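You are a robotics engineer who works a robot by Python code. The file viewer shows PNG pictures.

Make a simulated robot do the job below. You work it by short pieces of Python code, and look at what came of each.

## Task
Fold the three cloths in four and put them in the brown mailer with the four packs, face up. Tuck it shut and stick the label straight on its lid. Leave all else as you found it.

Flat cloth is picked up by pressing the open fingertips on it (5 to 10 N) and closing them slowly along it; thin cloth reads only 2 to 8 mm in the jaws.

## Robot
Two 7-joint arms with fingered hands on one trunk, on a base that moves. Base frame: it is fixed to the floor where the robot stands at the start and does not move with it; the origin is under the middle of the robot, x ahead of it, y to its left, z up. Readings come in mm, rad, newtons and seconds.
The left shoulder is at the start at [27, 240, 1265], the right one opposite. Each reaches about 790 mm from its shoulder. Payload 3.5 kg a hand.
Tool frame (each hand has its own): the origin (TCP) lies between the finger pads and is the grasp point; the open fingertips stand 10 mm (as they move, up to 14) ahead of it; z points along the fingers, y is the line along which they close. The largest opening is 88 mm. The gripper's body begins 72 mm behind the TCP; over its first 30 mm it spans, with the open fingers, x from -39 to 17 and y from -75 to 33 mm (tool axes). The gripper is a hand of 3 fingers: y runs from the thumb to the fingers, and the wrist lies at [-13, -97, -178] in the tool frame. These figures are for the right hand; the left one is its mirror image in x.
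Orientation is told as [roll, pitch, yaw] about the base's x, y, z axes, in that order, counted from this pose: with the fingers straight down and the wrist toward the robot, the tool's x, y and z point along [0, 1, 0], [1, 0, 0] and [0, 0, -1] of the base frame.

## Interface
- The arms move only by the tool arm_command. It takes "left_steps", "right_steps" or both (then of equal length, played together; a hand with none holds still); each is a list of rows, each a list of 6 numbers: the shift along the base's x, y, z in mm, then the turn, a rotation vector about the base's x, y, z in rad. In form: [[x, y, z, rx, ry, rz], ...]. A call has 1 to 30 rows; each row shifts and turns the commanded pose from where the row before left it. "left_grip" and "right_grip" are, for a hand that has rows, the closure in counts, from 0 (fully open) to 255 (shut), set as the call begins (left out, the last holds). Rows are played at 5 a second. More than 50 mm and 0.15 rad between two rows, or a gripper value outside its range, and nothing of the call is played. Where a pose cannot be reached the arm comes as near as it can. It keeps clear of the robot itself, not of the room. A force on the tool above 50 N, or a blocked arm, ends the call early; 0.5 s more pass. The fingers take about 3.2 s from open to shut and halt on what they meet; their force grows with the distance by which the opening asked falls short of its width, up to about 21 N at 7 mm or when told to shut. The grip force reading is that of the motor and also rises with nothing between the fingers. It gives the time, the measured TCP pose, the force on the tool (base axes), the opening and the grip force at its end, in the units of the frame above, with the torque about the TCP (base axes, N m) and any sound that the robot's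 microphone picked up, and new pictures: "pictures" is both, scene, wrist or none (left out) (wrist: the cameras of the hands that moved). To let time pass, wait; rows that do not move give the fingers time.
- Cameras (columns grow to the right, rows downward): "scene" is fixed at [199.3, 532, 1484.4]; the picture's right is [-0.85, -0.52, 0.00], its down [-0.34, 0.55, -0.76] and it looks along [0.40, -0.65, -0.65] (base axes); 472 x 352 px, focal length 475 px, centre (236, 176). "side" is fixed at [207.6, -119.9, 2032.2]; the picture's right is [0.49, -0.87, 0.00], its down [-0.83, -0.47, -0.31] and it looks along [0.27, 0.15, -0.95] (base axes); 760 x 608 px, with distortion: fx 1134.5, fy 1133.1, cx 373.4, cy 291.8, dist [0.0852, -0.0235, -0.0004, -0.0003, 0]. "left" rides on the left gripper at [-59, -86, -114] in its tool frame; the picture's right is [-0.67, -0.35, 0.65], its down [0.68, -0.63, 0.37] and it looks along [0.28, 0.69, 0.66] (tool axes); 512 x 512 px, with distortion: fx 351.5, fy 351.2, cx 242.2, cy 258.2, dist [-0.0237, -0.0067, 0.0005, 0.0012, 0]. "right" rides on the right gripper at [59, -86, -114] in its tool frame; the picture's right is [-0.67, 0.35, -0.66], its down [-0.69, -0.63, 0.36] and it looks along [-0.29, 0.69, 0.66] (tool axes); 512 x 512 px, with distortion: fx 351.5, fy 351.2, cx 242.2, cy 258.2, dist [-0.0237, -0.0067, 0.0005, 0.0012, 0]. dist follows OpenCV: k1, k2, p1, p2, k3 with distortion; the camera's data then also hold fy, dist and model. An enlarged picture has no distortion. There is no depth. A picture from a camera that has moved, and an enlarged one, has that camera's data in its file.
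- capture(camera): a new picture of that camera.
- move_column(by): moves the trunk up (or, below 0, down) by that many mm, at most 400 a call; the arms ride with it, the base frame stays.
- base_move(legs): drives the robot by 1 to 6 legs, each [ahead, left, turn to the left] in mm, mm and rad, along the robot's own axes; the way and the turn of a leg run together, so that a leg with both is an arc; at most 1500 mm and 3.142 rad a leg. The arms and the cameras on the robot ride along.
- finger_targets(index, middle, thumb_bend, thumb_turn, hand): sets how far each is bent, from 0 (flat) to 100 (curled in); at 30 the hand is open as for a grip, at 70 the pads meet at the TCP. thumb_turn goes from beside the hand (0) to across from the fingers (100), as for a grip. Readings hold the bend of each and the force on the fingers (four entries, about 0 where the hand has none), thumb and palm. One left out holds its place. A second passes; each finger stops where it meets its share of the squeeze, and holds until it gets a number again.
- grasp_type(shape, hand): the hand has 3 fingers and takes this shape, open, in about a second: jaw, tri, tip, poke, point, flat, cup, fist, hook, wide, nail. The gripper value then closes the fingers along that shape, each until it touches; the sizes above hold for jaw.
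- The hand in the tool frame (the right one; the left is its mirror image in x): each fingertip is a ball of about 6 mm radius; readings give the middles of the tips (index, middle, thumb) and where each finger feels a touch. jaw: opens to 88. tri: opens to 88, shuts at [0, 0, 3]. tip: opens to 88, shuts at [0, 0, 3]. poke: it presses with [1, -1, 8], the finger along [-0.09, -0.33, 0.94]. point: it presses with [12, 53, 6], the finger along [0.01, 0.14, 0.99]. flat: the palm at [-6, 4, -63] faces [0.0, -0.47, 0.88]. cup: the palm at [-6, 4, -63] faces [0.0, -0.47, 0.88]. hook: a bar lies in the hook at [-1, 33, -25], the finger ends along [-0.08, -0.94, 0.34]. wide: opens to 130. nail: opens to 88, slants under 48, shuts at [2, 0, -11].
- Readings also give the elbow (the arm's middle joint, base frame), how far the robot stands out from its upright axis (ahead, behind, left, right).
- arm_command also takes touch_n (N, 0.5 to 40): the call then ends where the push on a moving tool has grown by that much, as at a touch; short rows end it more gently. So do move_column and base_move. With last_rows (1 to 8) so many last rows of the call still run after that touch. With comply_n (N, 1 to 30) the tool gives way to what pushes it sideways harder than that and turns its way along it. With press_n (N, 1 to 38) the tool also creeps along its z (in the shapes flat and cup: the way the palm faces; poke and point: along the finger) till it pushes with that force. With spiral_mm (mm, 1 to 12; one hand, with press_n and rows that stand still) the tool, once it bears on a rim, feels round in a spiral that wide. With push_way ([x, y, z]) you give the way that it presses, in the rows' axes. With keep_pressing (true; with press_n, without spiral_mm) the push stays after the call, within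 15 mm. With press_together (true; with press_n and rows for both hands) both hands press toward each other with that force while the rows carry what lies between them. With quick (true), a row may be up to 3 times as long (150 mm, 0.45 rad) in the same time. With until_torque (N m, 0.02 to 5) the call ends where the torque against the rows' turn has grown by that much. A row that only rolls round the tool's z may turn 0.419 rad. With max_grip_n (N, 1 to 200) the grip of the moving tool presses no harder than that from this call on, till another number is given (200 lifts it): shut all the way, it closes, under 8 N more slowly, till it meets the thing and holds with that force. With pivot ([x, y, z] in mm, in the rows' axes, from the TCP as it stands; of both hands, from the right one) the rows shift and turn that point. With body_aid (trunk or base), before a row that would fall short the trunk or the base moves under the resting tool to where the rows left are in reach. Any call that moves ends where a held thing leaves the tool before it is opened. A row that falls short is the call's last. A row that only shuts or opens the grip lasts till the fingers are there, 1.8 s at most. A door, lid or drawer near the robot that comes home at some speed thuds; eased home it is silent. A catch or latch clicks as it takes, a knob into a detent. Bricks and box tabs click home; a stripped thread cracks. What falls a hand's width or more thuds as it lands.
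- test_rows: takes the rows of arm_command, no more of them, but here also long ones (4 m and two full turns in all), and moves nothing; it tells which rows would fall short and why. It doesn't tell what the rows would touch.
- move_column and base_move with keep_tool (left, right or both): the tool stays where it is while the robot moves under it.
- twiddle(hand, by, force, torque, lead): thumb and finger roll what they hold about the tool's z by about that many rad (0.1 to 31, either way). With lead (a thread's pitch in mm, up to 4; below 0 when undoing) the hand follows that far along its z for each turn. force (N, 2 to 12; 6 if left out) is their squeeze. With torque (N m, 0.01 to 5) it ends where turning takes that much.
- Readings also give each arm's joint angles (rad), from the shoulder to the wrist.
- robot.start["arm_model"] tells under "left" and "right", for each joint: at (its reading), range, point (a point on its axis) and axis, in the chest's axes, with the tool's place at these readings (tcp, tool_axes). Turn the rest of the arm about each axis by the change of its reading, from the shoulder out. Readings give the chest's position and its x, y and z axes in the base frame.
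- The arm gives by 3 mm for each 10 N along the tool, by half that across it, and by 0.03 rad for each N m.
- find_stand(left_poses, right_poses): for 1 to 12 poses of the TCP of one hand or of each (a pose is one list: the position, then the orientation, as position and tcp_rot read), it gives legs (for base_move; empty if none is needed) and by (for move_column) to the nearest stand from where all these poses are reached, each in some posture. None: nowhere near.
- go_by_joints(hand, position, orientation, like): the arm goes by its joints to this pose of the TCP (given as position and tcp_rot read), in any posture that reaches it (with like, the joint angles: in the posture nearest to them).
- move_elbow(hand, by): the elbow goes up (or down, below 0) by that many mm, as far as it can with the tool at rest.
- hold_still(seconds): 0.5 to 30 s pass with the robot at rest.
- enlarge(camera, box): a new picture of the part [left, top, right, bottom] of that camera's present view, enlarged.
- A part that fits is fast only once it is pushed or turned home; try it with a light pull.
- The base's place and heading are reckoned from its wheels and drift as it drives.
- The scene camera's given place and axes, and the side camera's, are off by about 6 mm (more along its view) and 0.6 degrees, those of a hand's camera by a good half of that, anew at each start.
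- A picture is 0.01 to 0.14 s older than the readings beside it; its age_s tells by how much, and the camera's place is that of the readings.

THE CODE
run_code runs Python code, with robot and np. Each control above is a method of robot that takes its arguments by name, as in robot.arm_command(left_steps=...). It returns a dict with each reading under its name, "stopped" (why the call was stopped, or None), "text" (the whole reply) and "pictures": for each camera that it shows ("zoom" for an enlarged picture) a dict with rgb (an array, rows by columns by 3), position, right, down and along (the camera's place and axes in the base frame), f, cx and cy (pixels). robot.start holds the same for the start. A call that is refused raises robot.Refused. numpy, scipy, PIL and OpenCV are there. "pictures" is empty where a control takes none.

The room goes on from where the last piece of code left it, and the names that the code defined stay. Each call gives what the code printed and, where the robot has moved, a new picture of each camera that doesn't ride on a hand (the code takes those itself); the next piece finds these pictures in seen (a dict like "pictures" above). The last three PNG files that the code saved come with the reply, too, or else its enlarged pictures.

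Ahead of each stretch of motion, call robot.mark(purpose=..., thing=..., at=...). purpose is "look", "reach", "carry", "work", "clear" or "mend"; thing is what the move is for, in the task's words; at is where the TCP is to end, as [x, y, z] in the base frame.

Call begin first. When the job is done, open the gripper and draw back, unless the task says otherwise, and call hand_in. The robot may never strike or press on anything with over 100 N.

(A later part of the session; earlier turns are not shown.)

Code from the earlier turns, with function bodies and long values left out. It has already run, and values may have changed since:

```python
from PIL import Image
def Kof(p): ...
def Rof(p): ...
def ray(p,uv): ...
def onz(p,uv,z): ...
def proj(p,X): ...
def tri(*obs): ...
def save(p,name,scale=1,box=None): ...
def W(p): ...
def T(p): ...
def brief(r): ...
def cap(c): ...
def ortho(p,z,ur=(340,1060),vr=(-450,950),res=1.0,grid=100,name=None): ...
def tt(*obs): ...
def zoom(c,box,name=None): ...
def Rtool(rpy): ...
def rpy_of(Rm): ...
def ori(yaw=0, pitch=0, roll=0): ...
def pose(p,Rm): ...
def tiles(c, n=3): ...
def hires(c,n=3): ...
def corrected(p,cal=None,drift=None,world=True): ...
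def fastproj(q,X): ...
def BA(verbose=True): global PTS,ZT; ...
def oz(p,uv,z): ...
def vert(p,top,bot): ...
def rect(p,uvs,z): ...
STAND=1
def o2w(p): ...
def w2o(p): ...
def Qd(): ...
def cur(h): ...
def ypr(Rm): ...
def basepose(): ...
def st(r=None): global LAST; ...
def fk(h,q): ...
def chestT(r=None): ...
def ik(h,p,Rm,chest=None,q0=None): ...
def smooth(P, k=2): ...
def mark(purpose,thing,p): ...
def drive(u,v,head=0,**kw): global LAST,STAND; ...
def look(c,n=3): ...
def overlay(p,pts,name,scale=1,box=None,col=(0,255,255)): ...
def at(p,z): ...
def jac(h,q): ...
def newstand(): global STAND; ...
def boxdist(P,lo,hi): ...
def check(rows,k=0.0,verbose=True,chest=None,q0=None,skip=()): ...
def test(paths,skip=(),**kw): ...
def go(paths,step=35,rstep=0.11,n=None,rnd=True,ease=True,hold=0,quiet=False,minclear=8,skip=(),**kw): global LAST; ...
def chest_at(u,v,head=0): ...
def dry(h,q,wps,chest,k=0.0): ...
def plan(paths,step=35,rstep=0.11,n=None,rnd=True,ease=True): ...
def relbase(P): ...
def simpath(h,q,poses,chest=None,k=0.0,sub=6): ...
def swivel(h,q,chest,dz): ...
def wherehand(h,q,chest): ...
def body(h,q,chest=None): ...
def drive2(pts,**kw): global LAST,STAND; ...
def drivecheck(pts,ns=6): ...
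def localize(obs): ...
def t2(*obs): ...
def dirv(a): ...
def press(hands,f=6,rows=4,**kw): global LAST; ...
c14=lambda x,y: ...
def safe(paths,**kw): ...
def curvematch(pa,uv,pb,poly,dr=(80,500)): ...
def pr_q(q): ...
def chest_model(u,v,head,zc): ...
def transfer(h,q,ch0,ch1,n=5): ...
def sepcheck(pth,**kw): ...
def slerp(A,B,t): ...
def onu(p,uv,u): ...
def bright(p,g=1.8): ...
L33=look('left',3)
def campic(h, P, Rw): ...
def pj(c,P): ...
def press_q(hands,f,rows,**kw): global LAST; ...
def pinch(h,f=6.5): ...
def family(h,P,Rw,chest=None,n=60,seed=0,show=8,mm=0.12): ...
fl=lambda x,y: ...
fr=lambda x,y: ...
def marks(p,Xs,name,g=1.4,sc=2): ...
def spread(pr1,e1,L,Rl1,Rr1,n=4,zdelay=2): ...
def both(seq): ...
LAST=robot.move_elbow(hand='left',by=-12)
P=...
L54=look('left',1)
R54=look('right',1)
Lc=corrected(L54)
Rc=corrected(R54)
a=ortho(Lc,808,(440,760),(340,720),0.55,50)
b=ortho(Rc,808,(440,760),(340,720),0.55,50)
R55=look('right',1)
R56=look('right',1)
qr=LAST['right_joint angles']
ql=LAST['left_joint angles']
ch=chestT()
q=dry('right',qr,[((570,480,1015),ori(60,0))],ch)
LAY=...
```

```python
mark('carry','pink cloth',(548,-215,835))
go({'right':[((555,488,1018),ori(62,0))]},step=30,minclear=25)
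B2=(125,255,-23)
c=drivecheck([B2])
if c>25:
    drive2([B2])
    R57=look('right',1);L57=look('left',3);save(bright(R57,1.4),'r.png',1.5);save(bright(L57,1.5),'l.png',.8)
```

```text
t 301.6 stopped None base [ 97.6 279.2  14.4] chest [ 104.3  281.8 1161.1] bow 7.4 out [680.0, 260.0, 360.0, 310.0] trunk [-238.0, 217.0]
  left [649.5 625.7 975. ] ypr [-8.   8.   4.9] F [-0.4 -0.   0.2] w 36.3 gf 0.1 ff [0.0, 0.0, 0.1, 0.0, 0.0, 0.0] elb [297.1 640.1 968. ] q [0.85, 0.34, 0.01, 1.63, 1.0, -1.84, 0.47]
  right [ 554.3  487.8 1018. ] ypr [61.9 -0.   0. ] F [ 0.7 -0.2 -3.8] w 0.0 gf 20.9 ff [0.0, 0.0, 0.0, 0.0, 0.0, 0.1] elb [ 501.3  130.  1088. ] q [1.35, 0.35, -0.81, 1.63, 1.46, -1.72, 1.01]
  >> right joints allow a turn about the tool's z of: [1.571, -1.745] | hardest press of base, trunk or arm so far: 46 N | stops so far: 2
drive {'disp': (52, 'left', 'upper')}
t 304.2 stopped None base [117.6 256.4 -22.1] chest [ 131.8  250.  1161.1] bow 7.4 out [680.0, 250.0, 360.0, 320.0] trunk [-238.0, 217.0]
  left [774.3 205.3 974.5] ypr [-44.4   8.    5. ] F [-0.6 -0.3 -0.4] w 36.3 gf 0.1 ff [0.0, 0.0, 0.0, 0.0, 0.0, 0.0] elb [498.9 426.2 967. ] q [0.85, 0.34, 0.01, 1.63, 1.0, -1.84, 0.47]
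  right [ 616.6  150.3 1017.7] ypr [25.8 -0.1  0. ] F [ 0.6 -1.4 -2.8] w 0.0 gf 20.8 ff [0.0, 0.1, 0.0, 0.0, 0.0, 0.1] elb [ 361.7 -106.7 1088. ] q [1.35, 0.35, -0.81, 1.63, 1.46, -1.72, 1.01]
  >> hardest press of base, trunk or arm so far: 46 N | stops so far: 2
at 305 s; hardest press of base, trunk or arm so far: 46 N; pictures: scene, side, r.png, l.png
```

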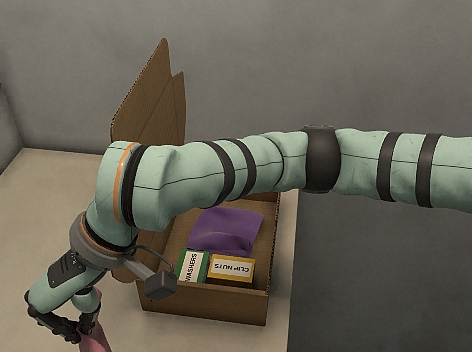

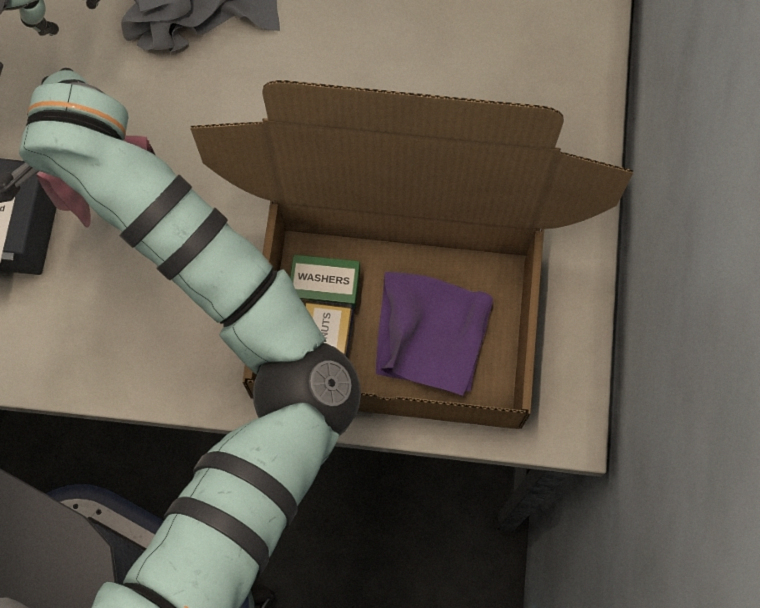

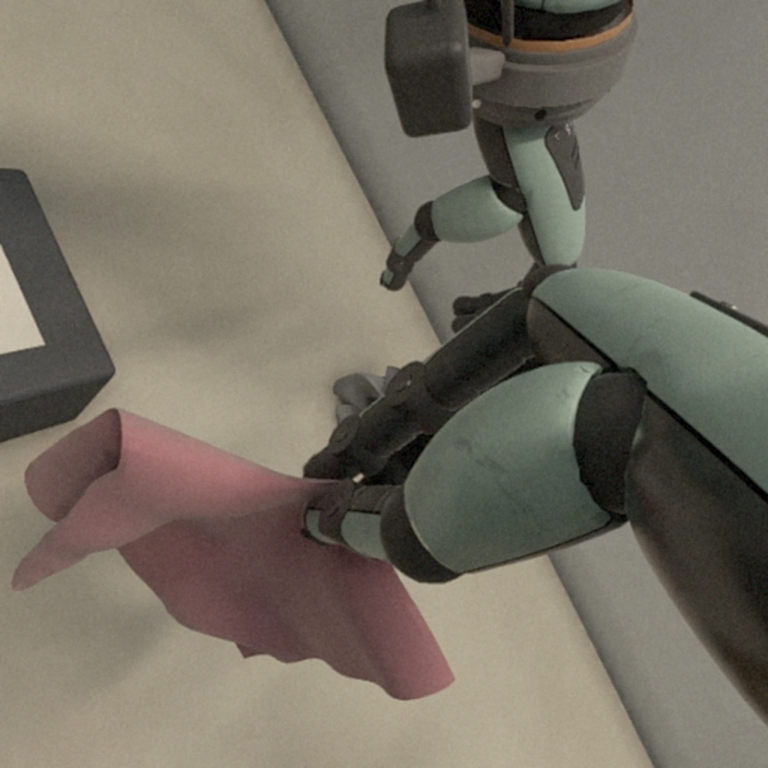

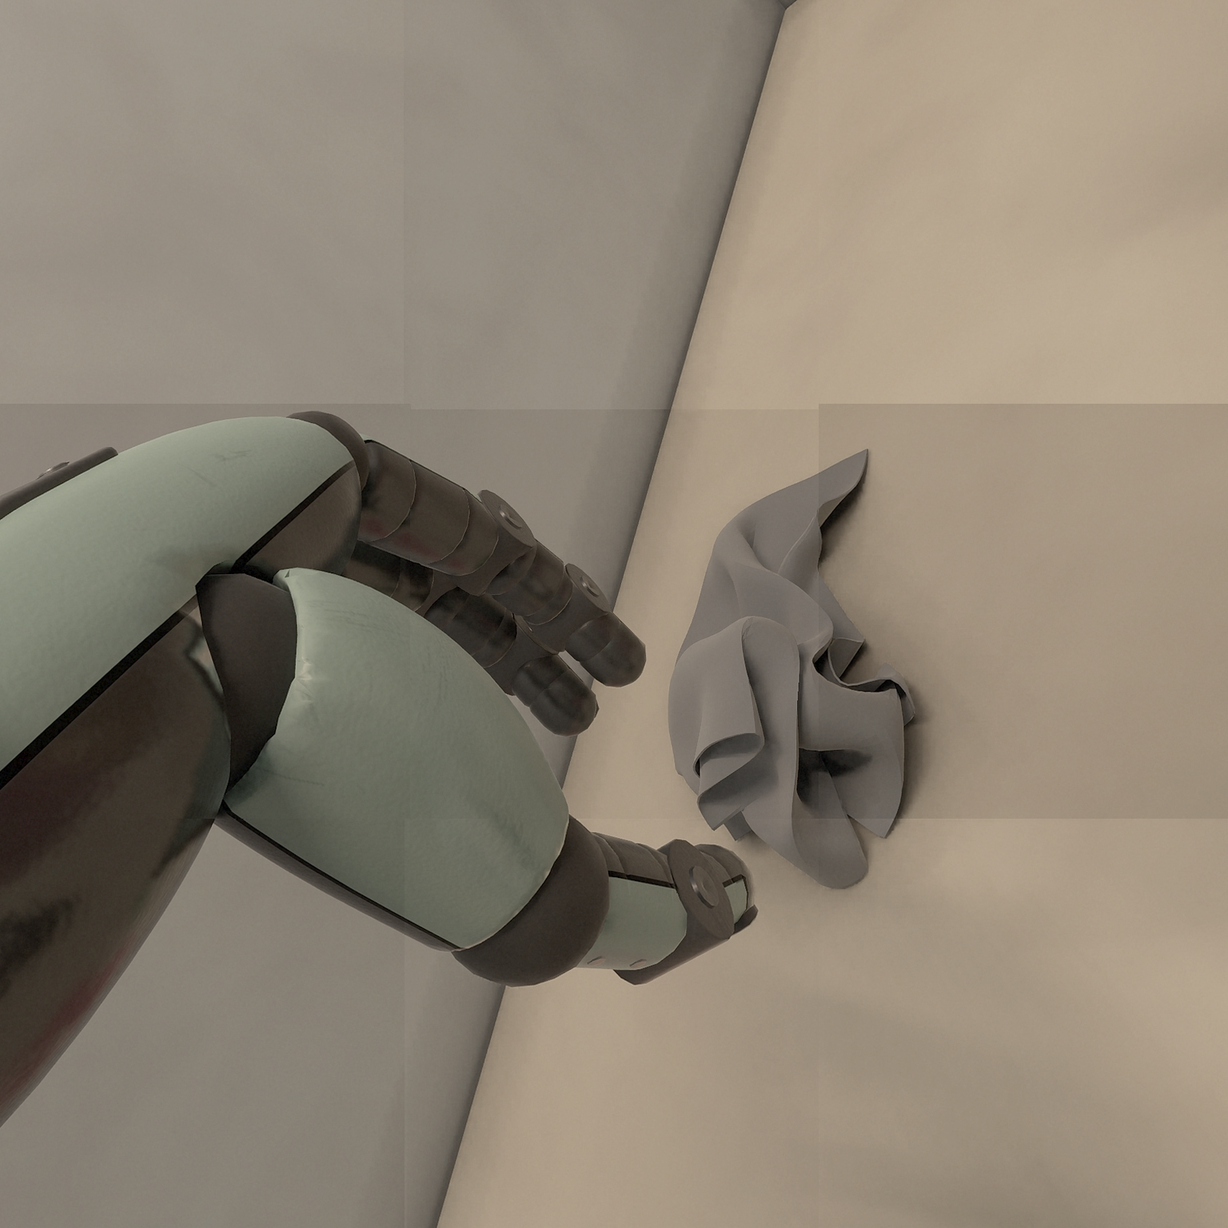

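```python
localize([(L57,'grey1',np.array((868,450))/.8),(R57,'lab_TR',np.array((45,345))/1.5)])
P={'right':[((520,100,1018),ori(18,-5)),((450,-60,1018),ori(8,-12)),((410,-150,1012),ori(3,-17))]}
test(P)
go(P,minclear=25)
test({'right':[((385,-205,995),ori(0,-20)),((380,-213,935),ori(0,-20)),((440,-213,915),ori(0,-18)),((470,-213,900),ori(0,-16))]},skip=('box',))
R58=look('right',3);overlay(corrected(R58),PTS,'o.png');save(np.array(Image.open('o.png')),'o.png',.7)
z=zoom('scene',[200,100,370,270]);save(bright(z,1.5),'z.png',1.2)
```

```text
drift [ 4.1 -1.5] 0.63 res [0.3 0.5] base [112.7 260.1 -22.7]
12 rows: every row is in reach
  chk right {} elbow end [ 121.8 -286.3 1132.1] err 0.3 limits {}
  chk arms 49 ('cam', 'palm')
t 308.3 stopped None base [112.7 260.1 -22.7] chest [ 125.4  252.7 1161.3] bow 7.4 out [680.0, 250.0, 360.0, 570.0] trunk [-238.0, 217.0]
  left [768.1 201.  975. ] ypr [-45.   8.   5.] F [ 0.1 -0.6 -0.8] w 36.3 gf 0.0 ff [0.0, 0.0, 0.0, 0.0, 0.0, 0.0] elb [495.8 425.7 968. ] q [0.85, 0.34, 0.01, 1.63, 1.0, -1.84, 0.47]
  right [ 409.8 -150.5 1012.6] ypr [  3.  -17.    0.1] F [-0.9 -0.9 -1.9] w 0.0 gf 20.7 ff [0.0, 0.1, 0.0, 0.0, 0.1, 0.1] elb [ 117.8 -286.2 1137. ] q [0.91, 1.32, -0.5, 2.12, 2.02, -1.85, 1.08]
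  >> right joints allow a turn about the tool's z of: [2.094, -1.222] | hardest press of base, trunk or arm so far: 46 N | stops so far: 2
7 rows: every row is in reach
  chk right {} elbow end [ 144.6 -263.8 1053.6] err 0.0 limits {}
at 309 s; hardest press of base, trunk or arm so far: 46 N; pictures: scene, side, o.png, z.png
```

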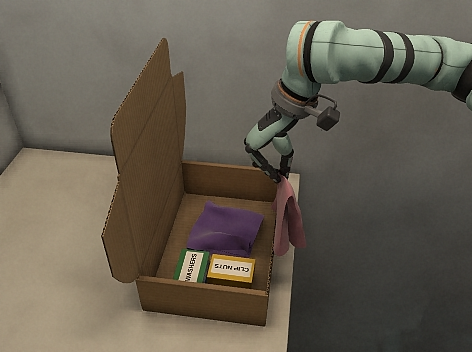

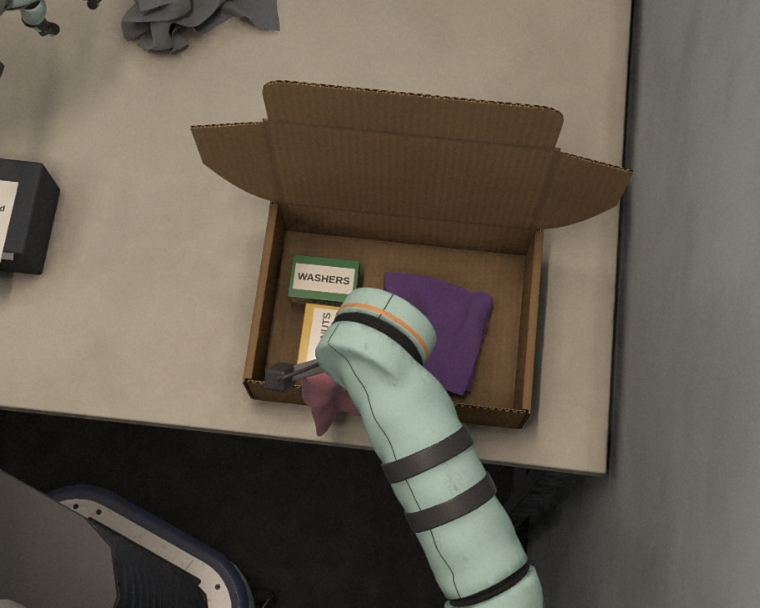

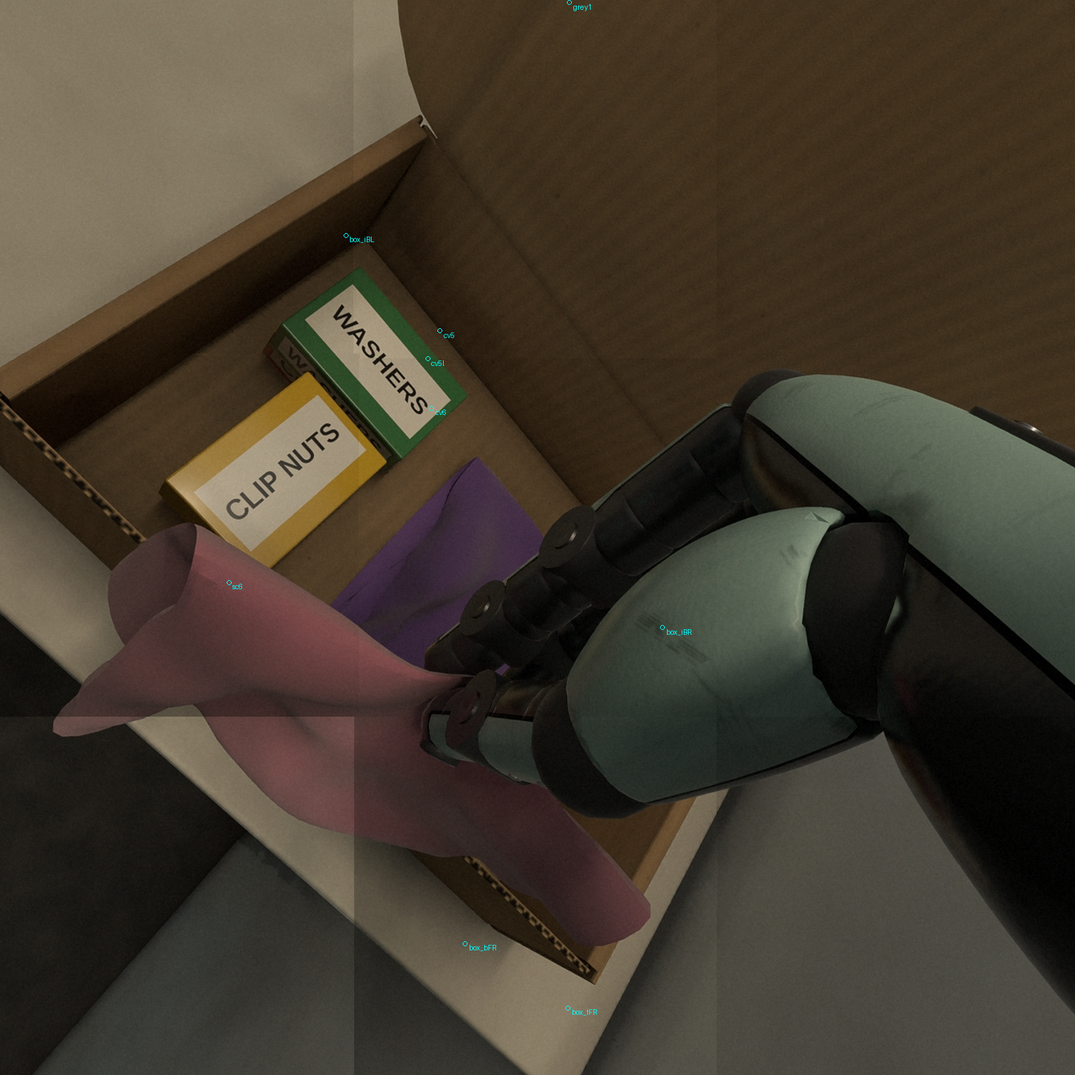

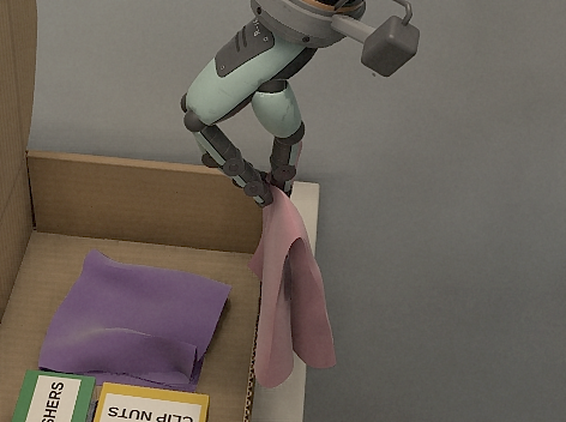

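```python
localize([(R58,'box_tFR',np.array((595,983))/.7),(R58,'box_bFR',np.array((493,927))/.7),(R58,'box_iBL',np.array((365,238))/.7),(L57,'grey1',np.array((868,450))/.8),(R57,'lab_TR',np.array((45,345))/1.5)])
sd=corrected(look('side',1))
for uv in [(385,272),(493,295),(377,372),(465,395)]: print(oz(sd,uv,815))
print(cur('right')[0],oz(corrected(R58),np.array((475,458))/.7,815))
```

```text
drift [2.9 4.5] 0.29 res [2.3 3.9 5.5 3.7 4. ] base [114.1 266.  -23. ]
[ 566.7 -151.2  815. ]
[ 550.6 -275.3  815. ]
[ 448.9 -153.4  815. ]
[ 432.2 -252.   815. ]
[ 408.7 -146.2 1012.6] [ 567.8 -151.6  815. ]
at 309 s; hardest press of base, trunk or arm so far: 46 N; pictures: none, as the robot has not moved
```

```python
go({'right':[((385,-203,995),ori(0,-20)),((380,-211,938),ori(0,-20)),((440,-211,918),ori(0,-18)),((475,-211,900),ori(0,-16)),((505,-211,876),ori(0,-14)),((530,-211,852),ori(0,-12)),((548,-211,838),ori(0,-10))]},step=22,skip=('box',),minclear=4)
z=zoom('scene',[160,130,330,300]);save(bright(z,1.5),'z.png',1.5)
R59=look('right',1);save(bright(R59,1.4),'r.png',1.8)
```

```text
t 312.6 stopped None base [114.1 266.  -23. ] chest [ 127.2  258.7 1161.3] bow 7.4 out [680.0, 250.0, 360.0, 490.0] trunk [-238.0, 217.0]
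  left [769.2 203.4 975. ] ypr [-45.3   8.    5. ] F [-0.  -0.8 -0.8] w 36.3 gf 0.0 ff [0.0, 0.0, 0.1, 0.0, 0.1, 0.1] elb [497.2 429.8 967. ] q [0.85, 0.34, 0.01, 1.63, 1.0, -1.84, 0.47]
  right [ 548.4 -209.9  837.3] ypr [  0.2 -10.1  -0.1] F [-3.1  0.2 -1.7] w 0.0 gf 21.1 ff [0.1, 0.1, 0.1, 0.0, 0.0, 0.0] elb [ 193.9 -218.1 1014. ] q [0.82, 0.8, -0.54, 1.41, 1.38, -1.44, 0.49]
  >> right joints allow a turn about the tool's z of: [2.269, -1.047] | hardest press of base, trunk or arm so far: 46 N | stops so far: 2
at 313 s; hardest press of base, trunk or arm so far: 46 N; pictures: scene, side, z.png, r.png
```

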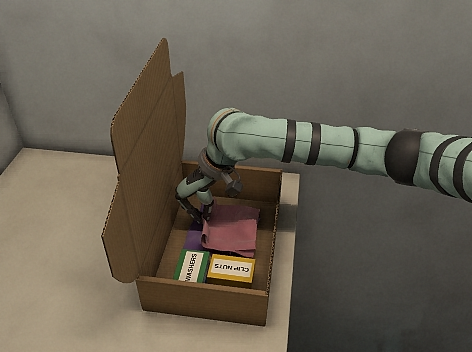

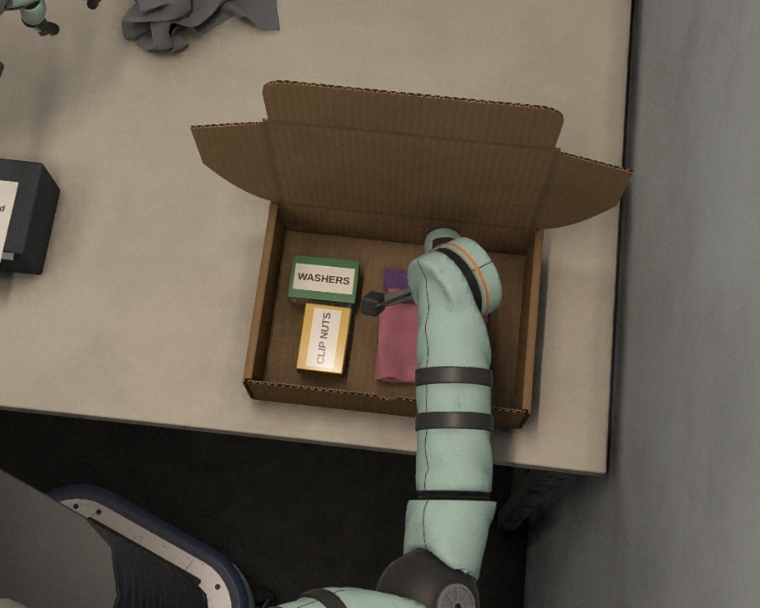

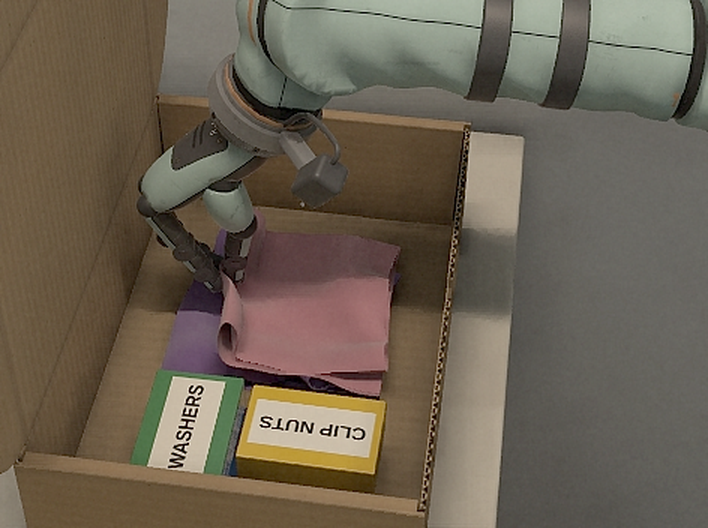

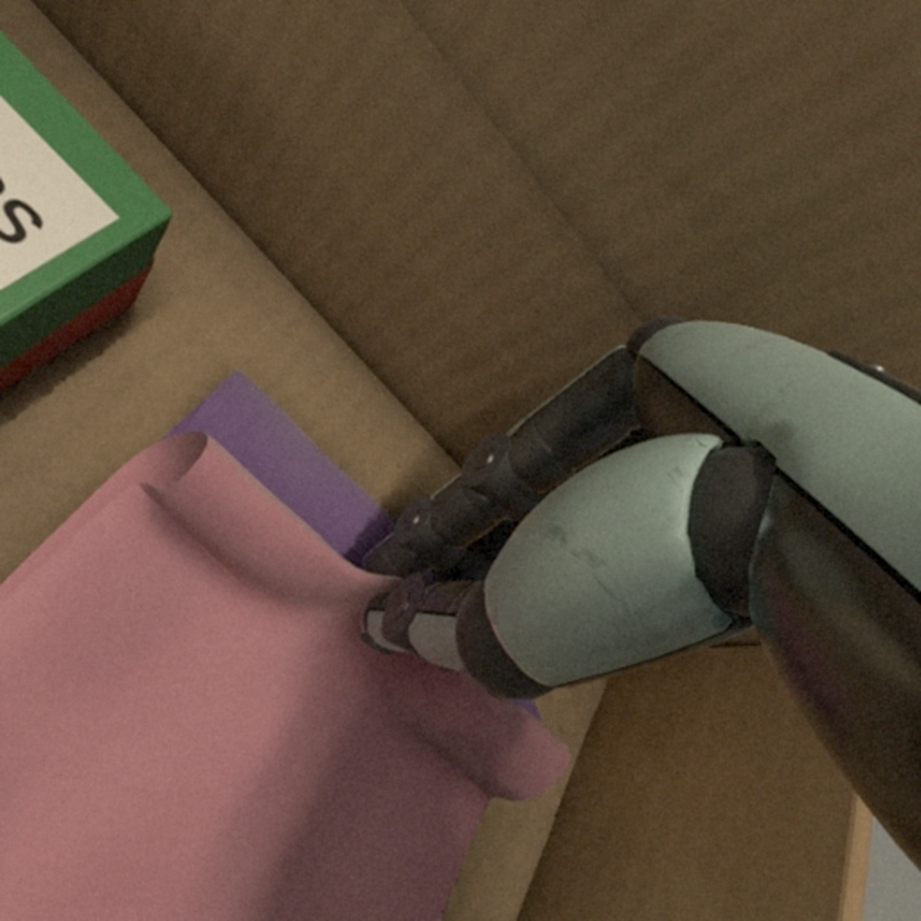

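```python
mark('clear','pink cloth',(543,-211,840))
go({'right':[((544,-211,840),ori(0,-7))]},n=5,ease=False,right_grip=120,skip=('box',),minclear=4,hold=1)
z=zoom('scene',[175,170,275,270]);save(bright(z,1.5),'z.png',1.5)
R60=look('right',1);save(bright(R60,1.4),'r.png',1.8)
```

```text
t 313.9 stopped None base [114.1 266.  -23. ] chest [ 127.1  258.7 1161.3] bow 7.4 out [680.0, 250.0, 360.0, 500.0] trunk [-238.0, 217.0]
  left [769.2 203.3 975. ] ypr [-45.3   8.    5. ] F [-0.  -0.8 -0.8] w 36.3 gf 0.1 ff [0.0, 0.0, 0.0, 0.0, 0.0, 0.0] elb [497.2 429.8 967. ] q [0.85, 0.34, 0.01, 1.63, 1.0, -1.84, 0.47]
  right [ 543.5 -211.   840. ] ypr [-0.1 -6.6  0. ] F [ 2.  -1.4 -2.7] w 45.9 gf 0.1 ff [0.0, 0.1, 0.0, 0.1, 0.0, 0.0] elb [ 177.9 -222.1 1009. ] q [0.76, 0.83, -0.51, 1.48, 1.34, -1.38, 0.49]
  >> right joints allow a turn about the tool's z of: [2.269, -1.222] | hardest press of base, trunk or arm so far: 46 N | stops so far: 2
at 314 s; hardest press of base, trunk or arm so far: 46 N; pictures: scene, side, z.png, r.png
```

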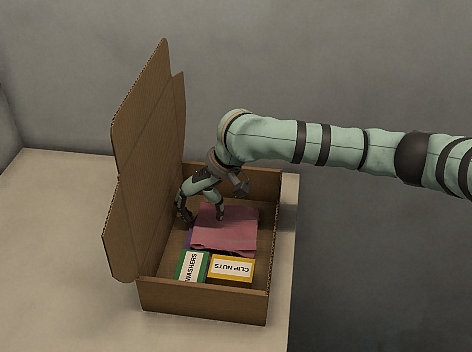

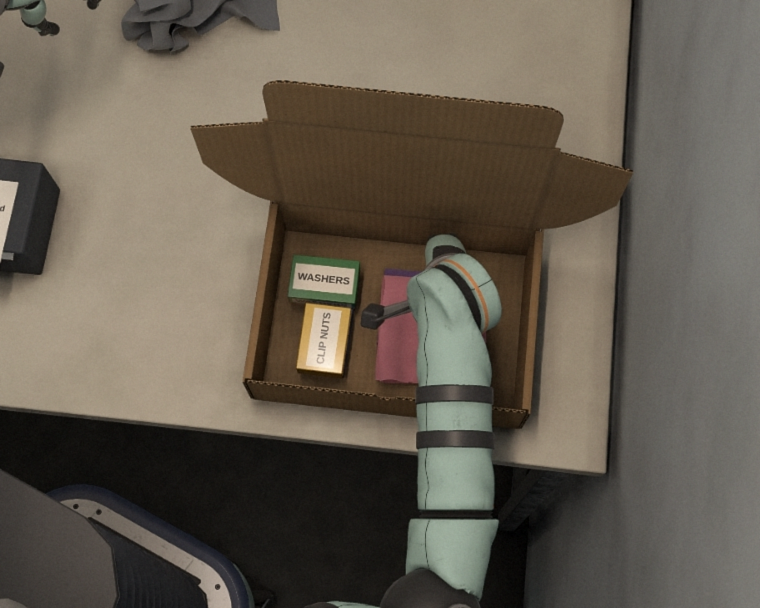

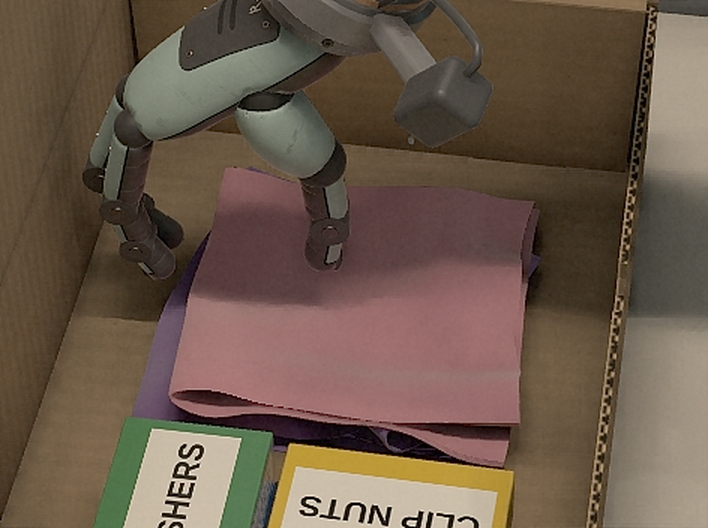

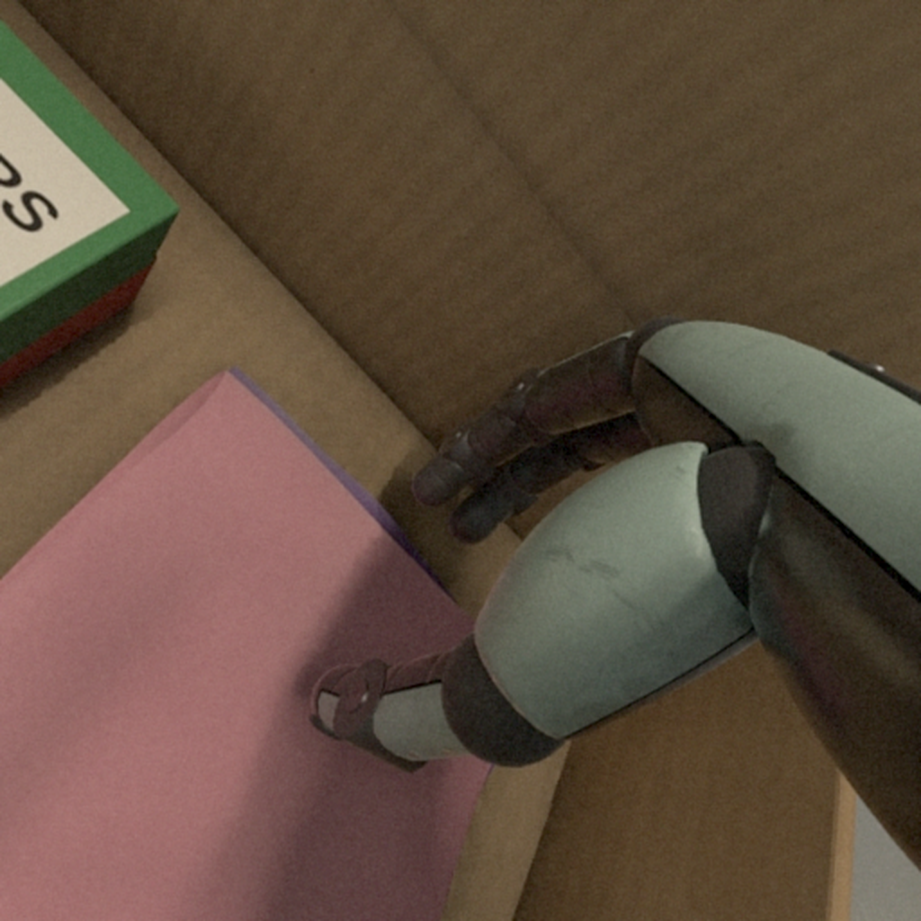

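```python
ZL=zoom('left',[315,240,405,330]);ZL['cam']='left';ZL['stand']=STAND;save(bright(ZL,1.7),'z.png',2)
ZS=zoom('side',[135,10,205,60]);ZS['cam']='side';ZS['stand']=STAND;save(bright(ZS,1.7),'z2.png',1.4)
save(bright(L33,1.9),'z3.png',3,(1090,1100,1330,1400));print(ZL['rgb'].shape,ZS['rgb'].shape)
```

```text
(512, 512, 3) (607, 760, 3)
at 314 s; hardest press of base, trunk or arm so far: 46 N; pictures: z.png, z2.png, z3.png
```

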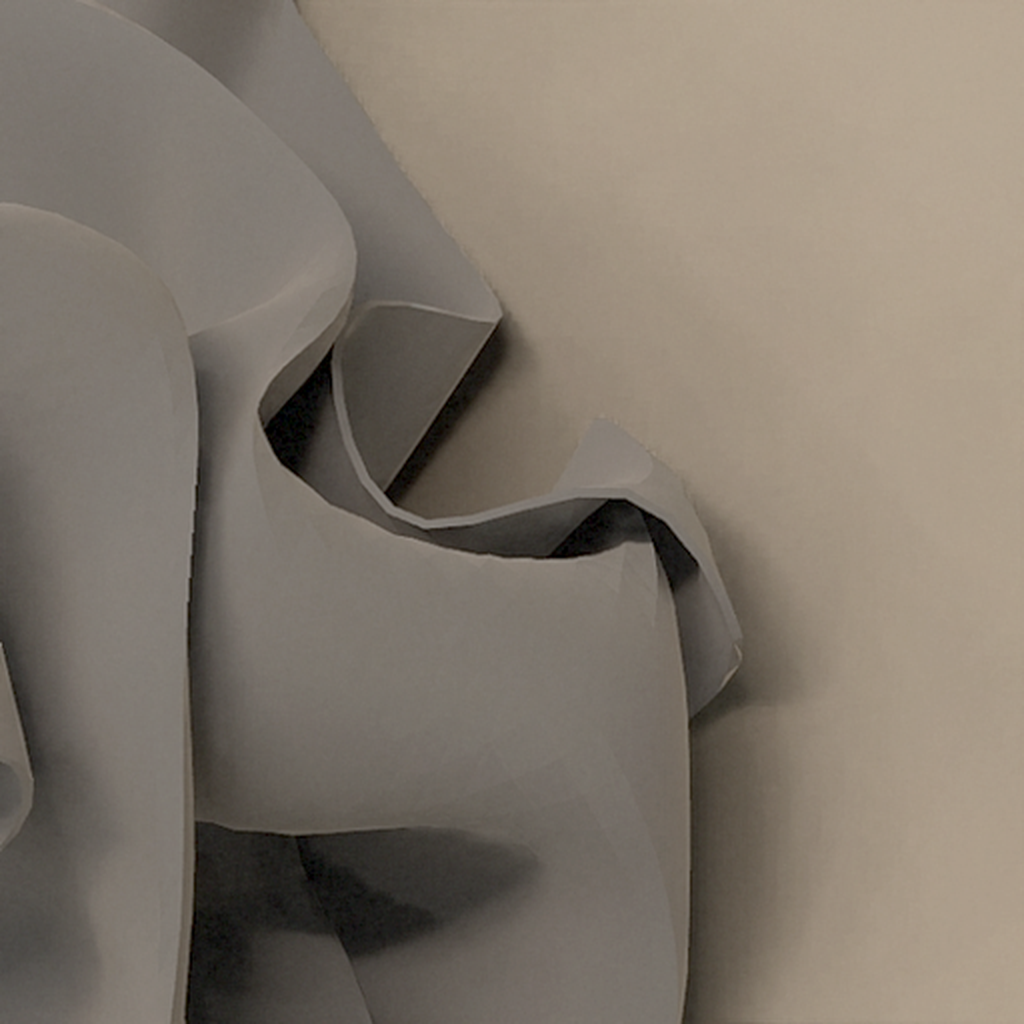

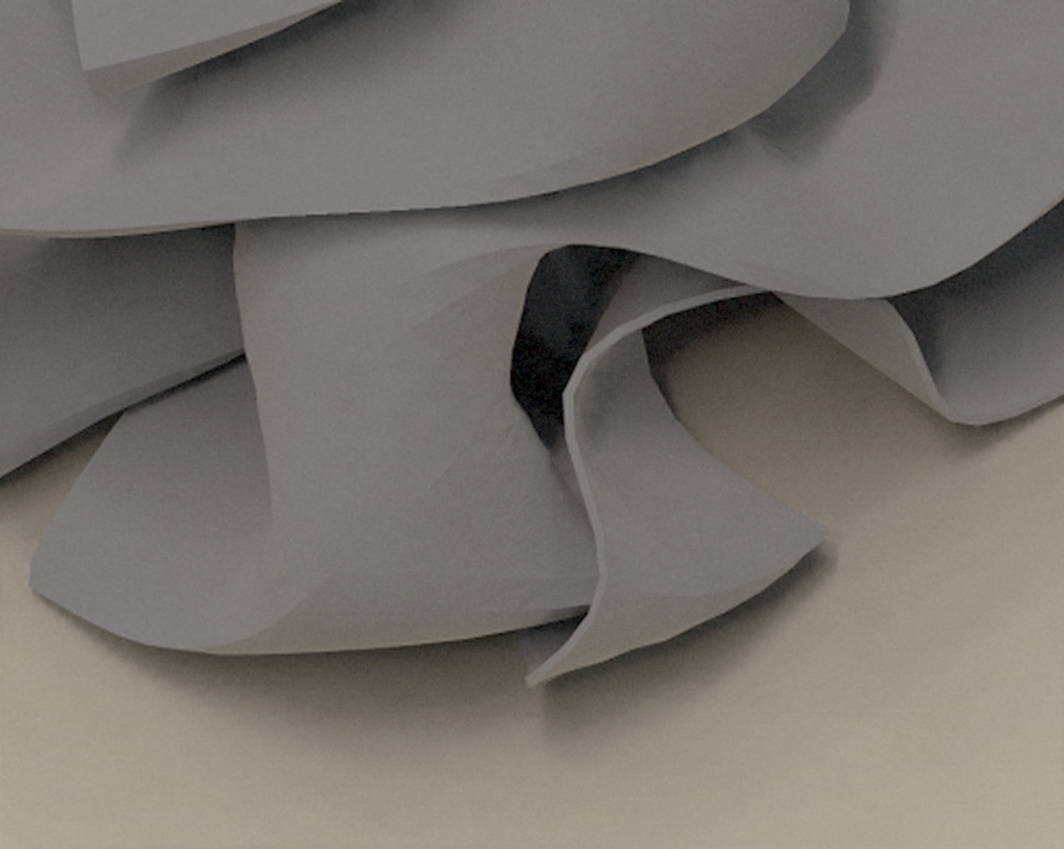

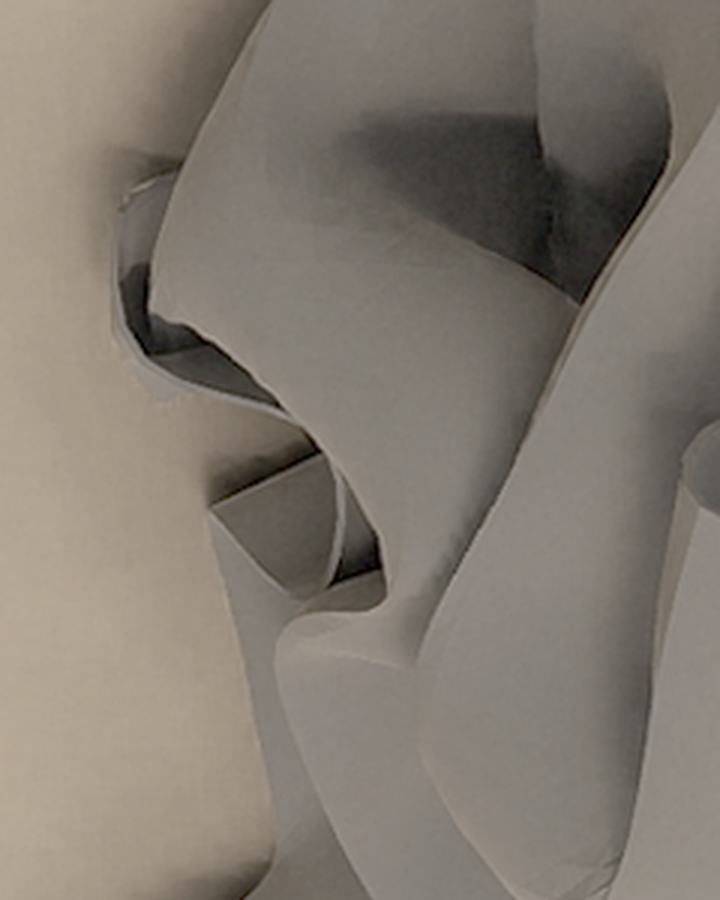

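```python
cl=corrected(ZL);cs=corrected(ZS);c3=corrected(L33)
a=lambda x,y:np.array((x,y))/2;b=lambda x,y:np.array((x,y))/1.4;c_=lambda x,y:np.array((1090+x/3,1100+y/3))
print('tip',t2((cl,a(738,648)),(cs,b(530,683))),t2((cl,a(738,648)),(cs,b(530,683)),(c3,c_(122,208))))
print('foot',t2((cl,a(600,418)),(cs,b(828,540))))
print('crease',t2((cl,a(500,318)),(cs,b(960,422)),(c3,c_(208,510))))
polyS=[b(*p) for p in [(530,683),(585,615),(603,570),(590,510),(572,450),(567,400),(590,355),(640,322),(700,298),(760,288),(830,290)]]
for p in [(738,648),(715,585),(680,530),(625,494),(560,496),(490,512),(428,524),(390,508),(355,450),(337,360)]: print(p,curvematch(ZL,a(*p),ZS,polyS,(200,420)))
polyL=[b(*p) for p in [(30,585),(120,635),(220,653),(400,642),(590,605)]]
for p in [(689,1000),(690,850),(686,700),(670,600)]: print('lobe',p,curvematch(ZL,a(*p),ZS,polyL,(200,420)))
polyL=[b(*p) for p in [(590,520),(550,455),(512,385),(520,300),(545,252),(580,243)]]
for p in [(640,543),(550,558),(430,543),(330,505),(262,425)]: print('lobe top',p,curvematch(ZL,a(*p),ZS,polyL,(200,420)))
```

```text
[834.7 144.8 817.6] [2.5, 2.5]
[824.2 143.2 825.4] [8.8, 3.1, 10.5]
tip [834.7 144.8 817.6] [824.2 143.2 825.4]
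[852.  123.9 813.7] [2.8, 2.8]
foot [852.  123.9 813.7]
[853.8 113.2 819. ] [8.5, 3.2, 10.7]
crease [853.8 113.2 819. ]
(738, 648) (array([826.9, 135.3, 811.1]), 0.5)
(715, 585) (array([825.4, 132.6, 817.4]), 0.5)
(680, 530) (array([825.9, 129.9, 821.9]), 0.8)
(625, 494) (array([829. , 127.9, 824.8]), 0.6)
(560, 496) (array([832.6, 129. , 827.6]), 0.7)
(490, 512) (array([837. , 130.8, 829.5]), 0.3)
(428, 524) (array([842.5, 131.5, 829.4]), 0.3)
(390, 508) (array([846.4, 129.9, 829.1]), 0.4)
(355, 450) (array([859.5, 120.1, 818.1]), 0.2)
(337, 360) (array([847.3, 120.7, 837.2]), 3.8)
lobe (689, 1000) (array([826.5, 162.7, 811.7]), 0.2)
lobe (690, 850) (array([836.8, 147.5, 798.7]), 0.3)
lobe (686, 700) (array([826.2, 141.7, 817.7]), 0.1)
lobe (670, 600) (array([798.1, 150.7, 862.9]), 0.0)
lobe top (640, 543) (array([831. , 129.7, 819.1]), 45.5)
lobe top (550, 558) (array([836.8, 131.7, 821.8]), 0.7)
lobe top (430, 543) (array([838.9, 134.6, 833.3]), 0.1)
lobe top (330, 505) (array([843.1, 134. , 840.2]), 0.4)
lobe top (262, 425) (array([846.9, 129.1, 844.8]), 5.1)
at 314 s; hardest press of base, trunk or arm so far: 46 N; pictures: none, as the robot has not moved
```

```python
ZL2=zoom('left',[265,285,355,375]);ZL2['cam']='left';ZL2['stand']=STAND;save(bright(ZL2,1.8),'z.png',2)
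ZS2=zoom('side',[110,0,180,45]);ZS2['cam']='side';ZS2['stand']=STAND;save(bright(ZS2,1.7),'z2.png',1.4)
save(bright(L33,1.9),'z3.png',3,(1230,1000,1536,1380))
```

```text
at 314 s; hardest press of base, trunk or arm so far: 46 N; pictures: z.png, z2.png, z3.png
```

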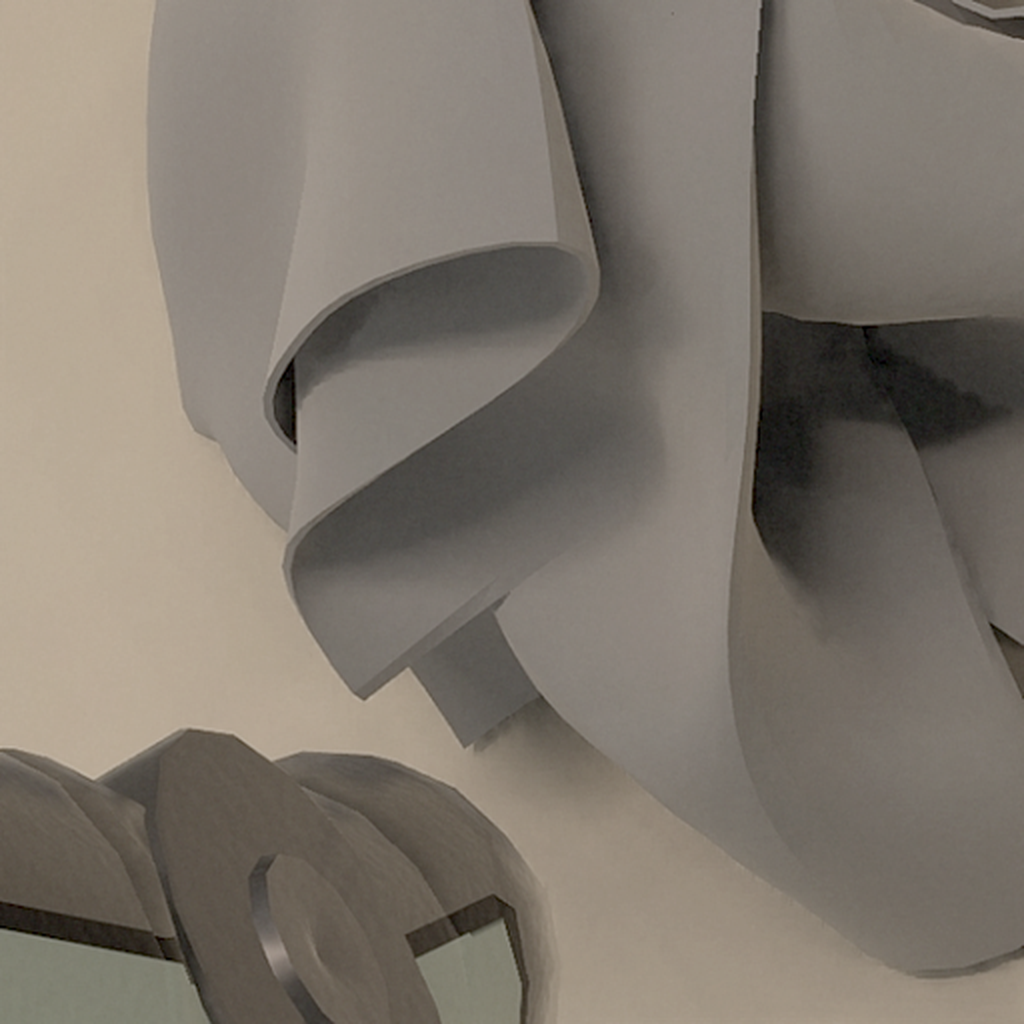

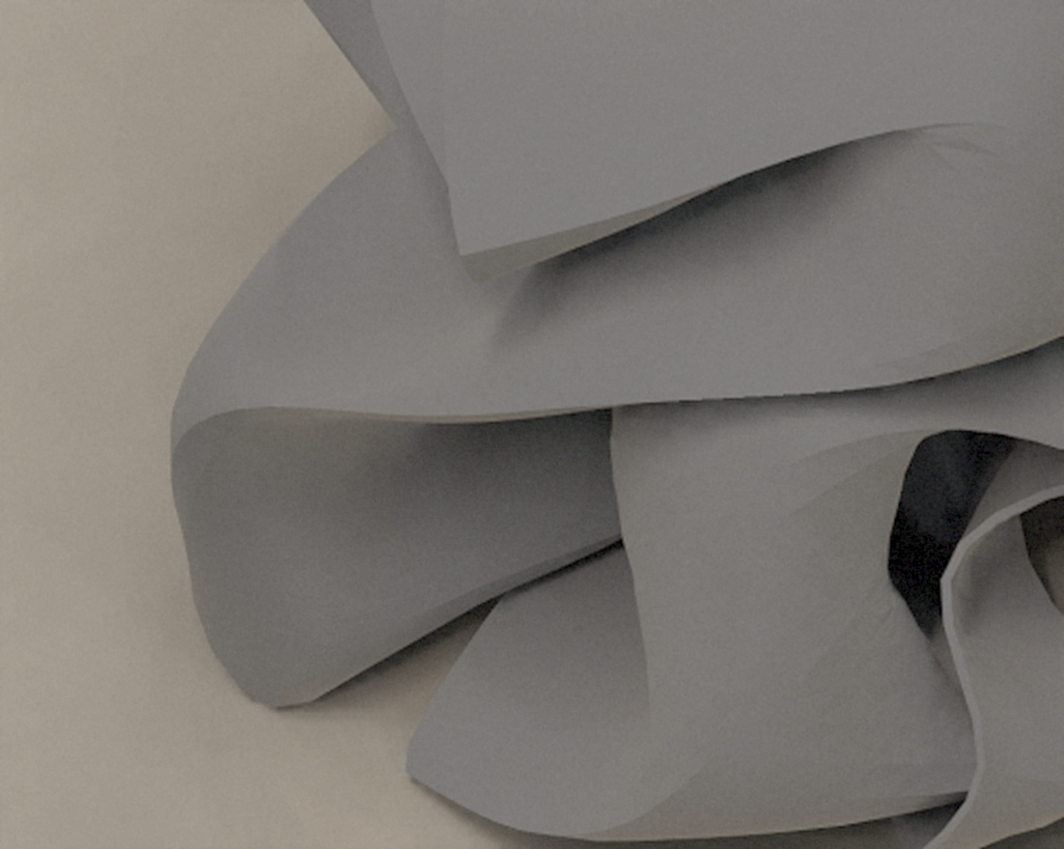

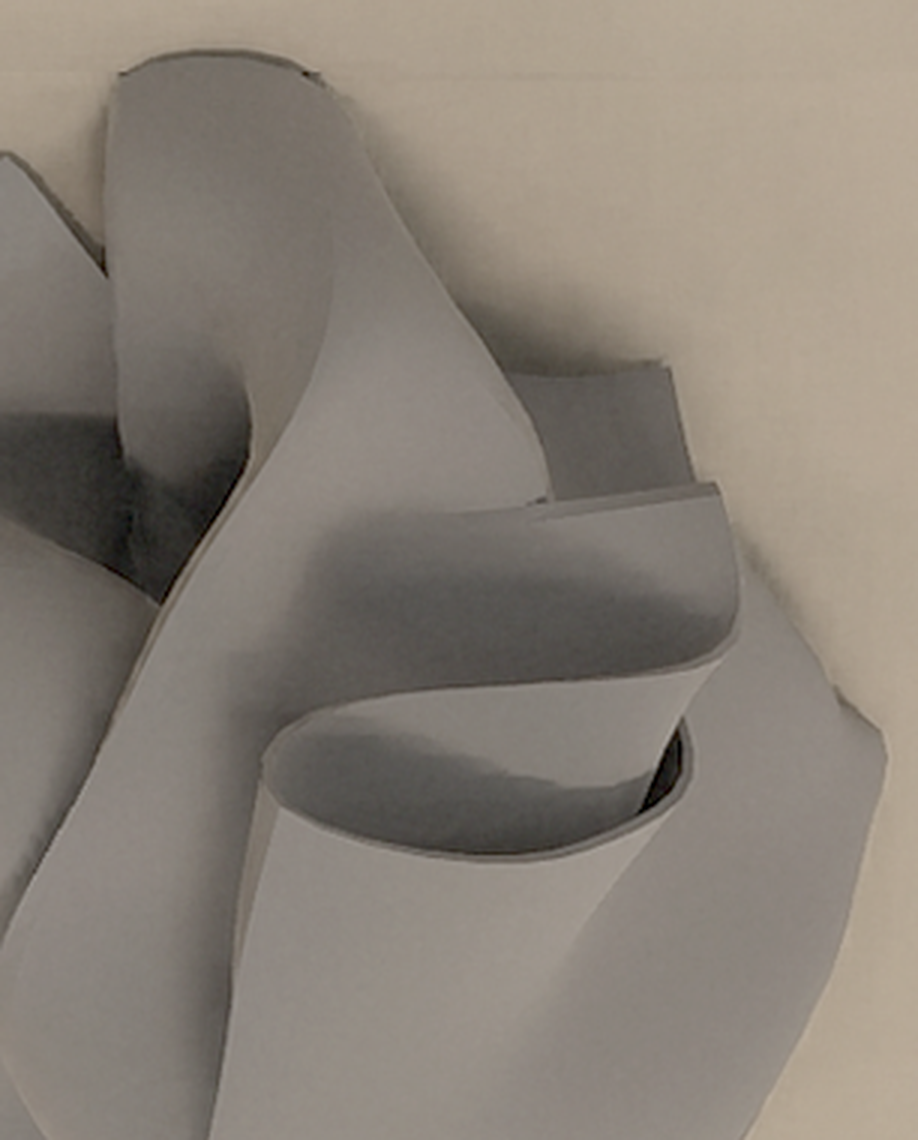

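```python
ql=LAST['left_joint angles'];qr=LAST['right_joint angles'];ch=chestT();cP=chest_at(150,305,12)
for R_ in (ori(-90,0,45),ori(-80,0,45),ori(-80,0,38)):
    q=dry('left',ql,[((810,135,890),R_),((835,128,820),R_)],ch);print(np.round(q,2))
    c=campic('left',(810,135,890),R_);print(T(c['position']),pj(c,(835,128,825)))
for e in [((555,95,990),ori(-28,25)),((540,70,990),ori(-28,30))]:
    q=dry('right',qr,[((537,-211,900),ori(0,-5)),((500,-120,990),ori(-10,8)),((510,40,990),ori(-22,20)),e],ch);wherehand('right',q,cP)
    q=swivel('right',q,ch,-40);wherehand('right',q,cP)
```

```text
left {'table': (32, 'cam'), 'disp': (32, 'fore')} elbows [[502.0, 439.0, 970.0], [503.0, 414.0, 974.0]] err 0.0 lim {}
[ 0.9  0.3 -0.4  1.   0.8 -0.7 -0.9]
[692.7 217.6 932.8] [374 306]
  left {'table': (32, 'cam'), 'disp': (30, 'cam')} elbows [[501.0, 429.0, 969.0], [501.0, 406.0, 974.0]] err 0.0 lim {}
[ 0.9  0.3 -0.5  1.   0.5 -0.8 -0.5]
[680.1 195.9 932.8] [370 298]
  left {'table': (48, 'cam'), 'disp': (39, 'cam')} elbows [[505.0, 420.0, 976.0], [506.0, 397.0, 983.0]] err 0.0 lim {}
[ 0.9  0.3 -0.4  0.9  0.7 -0.8 -0.6]
[686.1 197.  946.8] [361 309]
  right {'box': (27, 'palm'), 'lid': (23, 'palm')} elbows [[174.0, -240.0, 1032.0], [152.0, -254.0, 1049.0], [268.0, -151.0, 992.0], [312.0, -84.0, 991.0]] err 0.2 lim {}
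    right tcp [609.2 418.1 990. ] ypr [ 7. 25.  0.] elbow [512.6 132.1 990.9]
    right tcp [609.2 418.1 990. ] ypr [ 7. 25.  0.] elbow [476.9 146.6 953.1]
  right {'box': (27, 'palm'), 'lid': (23, 'palm')} elbows [[174.0, -240.0, 1032.0], [152.0, -254.0, 1049.0], [268.0, -151.0, 992.0], [294.0, -112.0, 988.0]] err 0.2 lim {}
    right tcp [611.3 389.  990. ] ypr [ 7. 30.  0.] elbow [514.8  99.1 988.3]
    right tcp [611.3 389.  990. ] ypr [ 7. 30.  0.] elbow [481.5 110.7 950.3]
at 314 s; hardest press of base, trunk or arm so far: 46 N; pictures: none, as the robot has not moved
```

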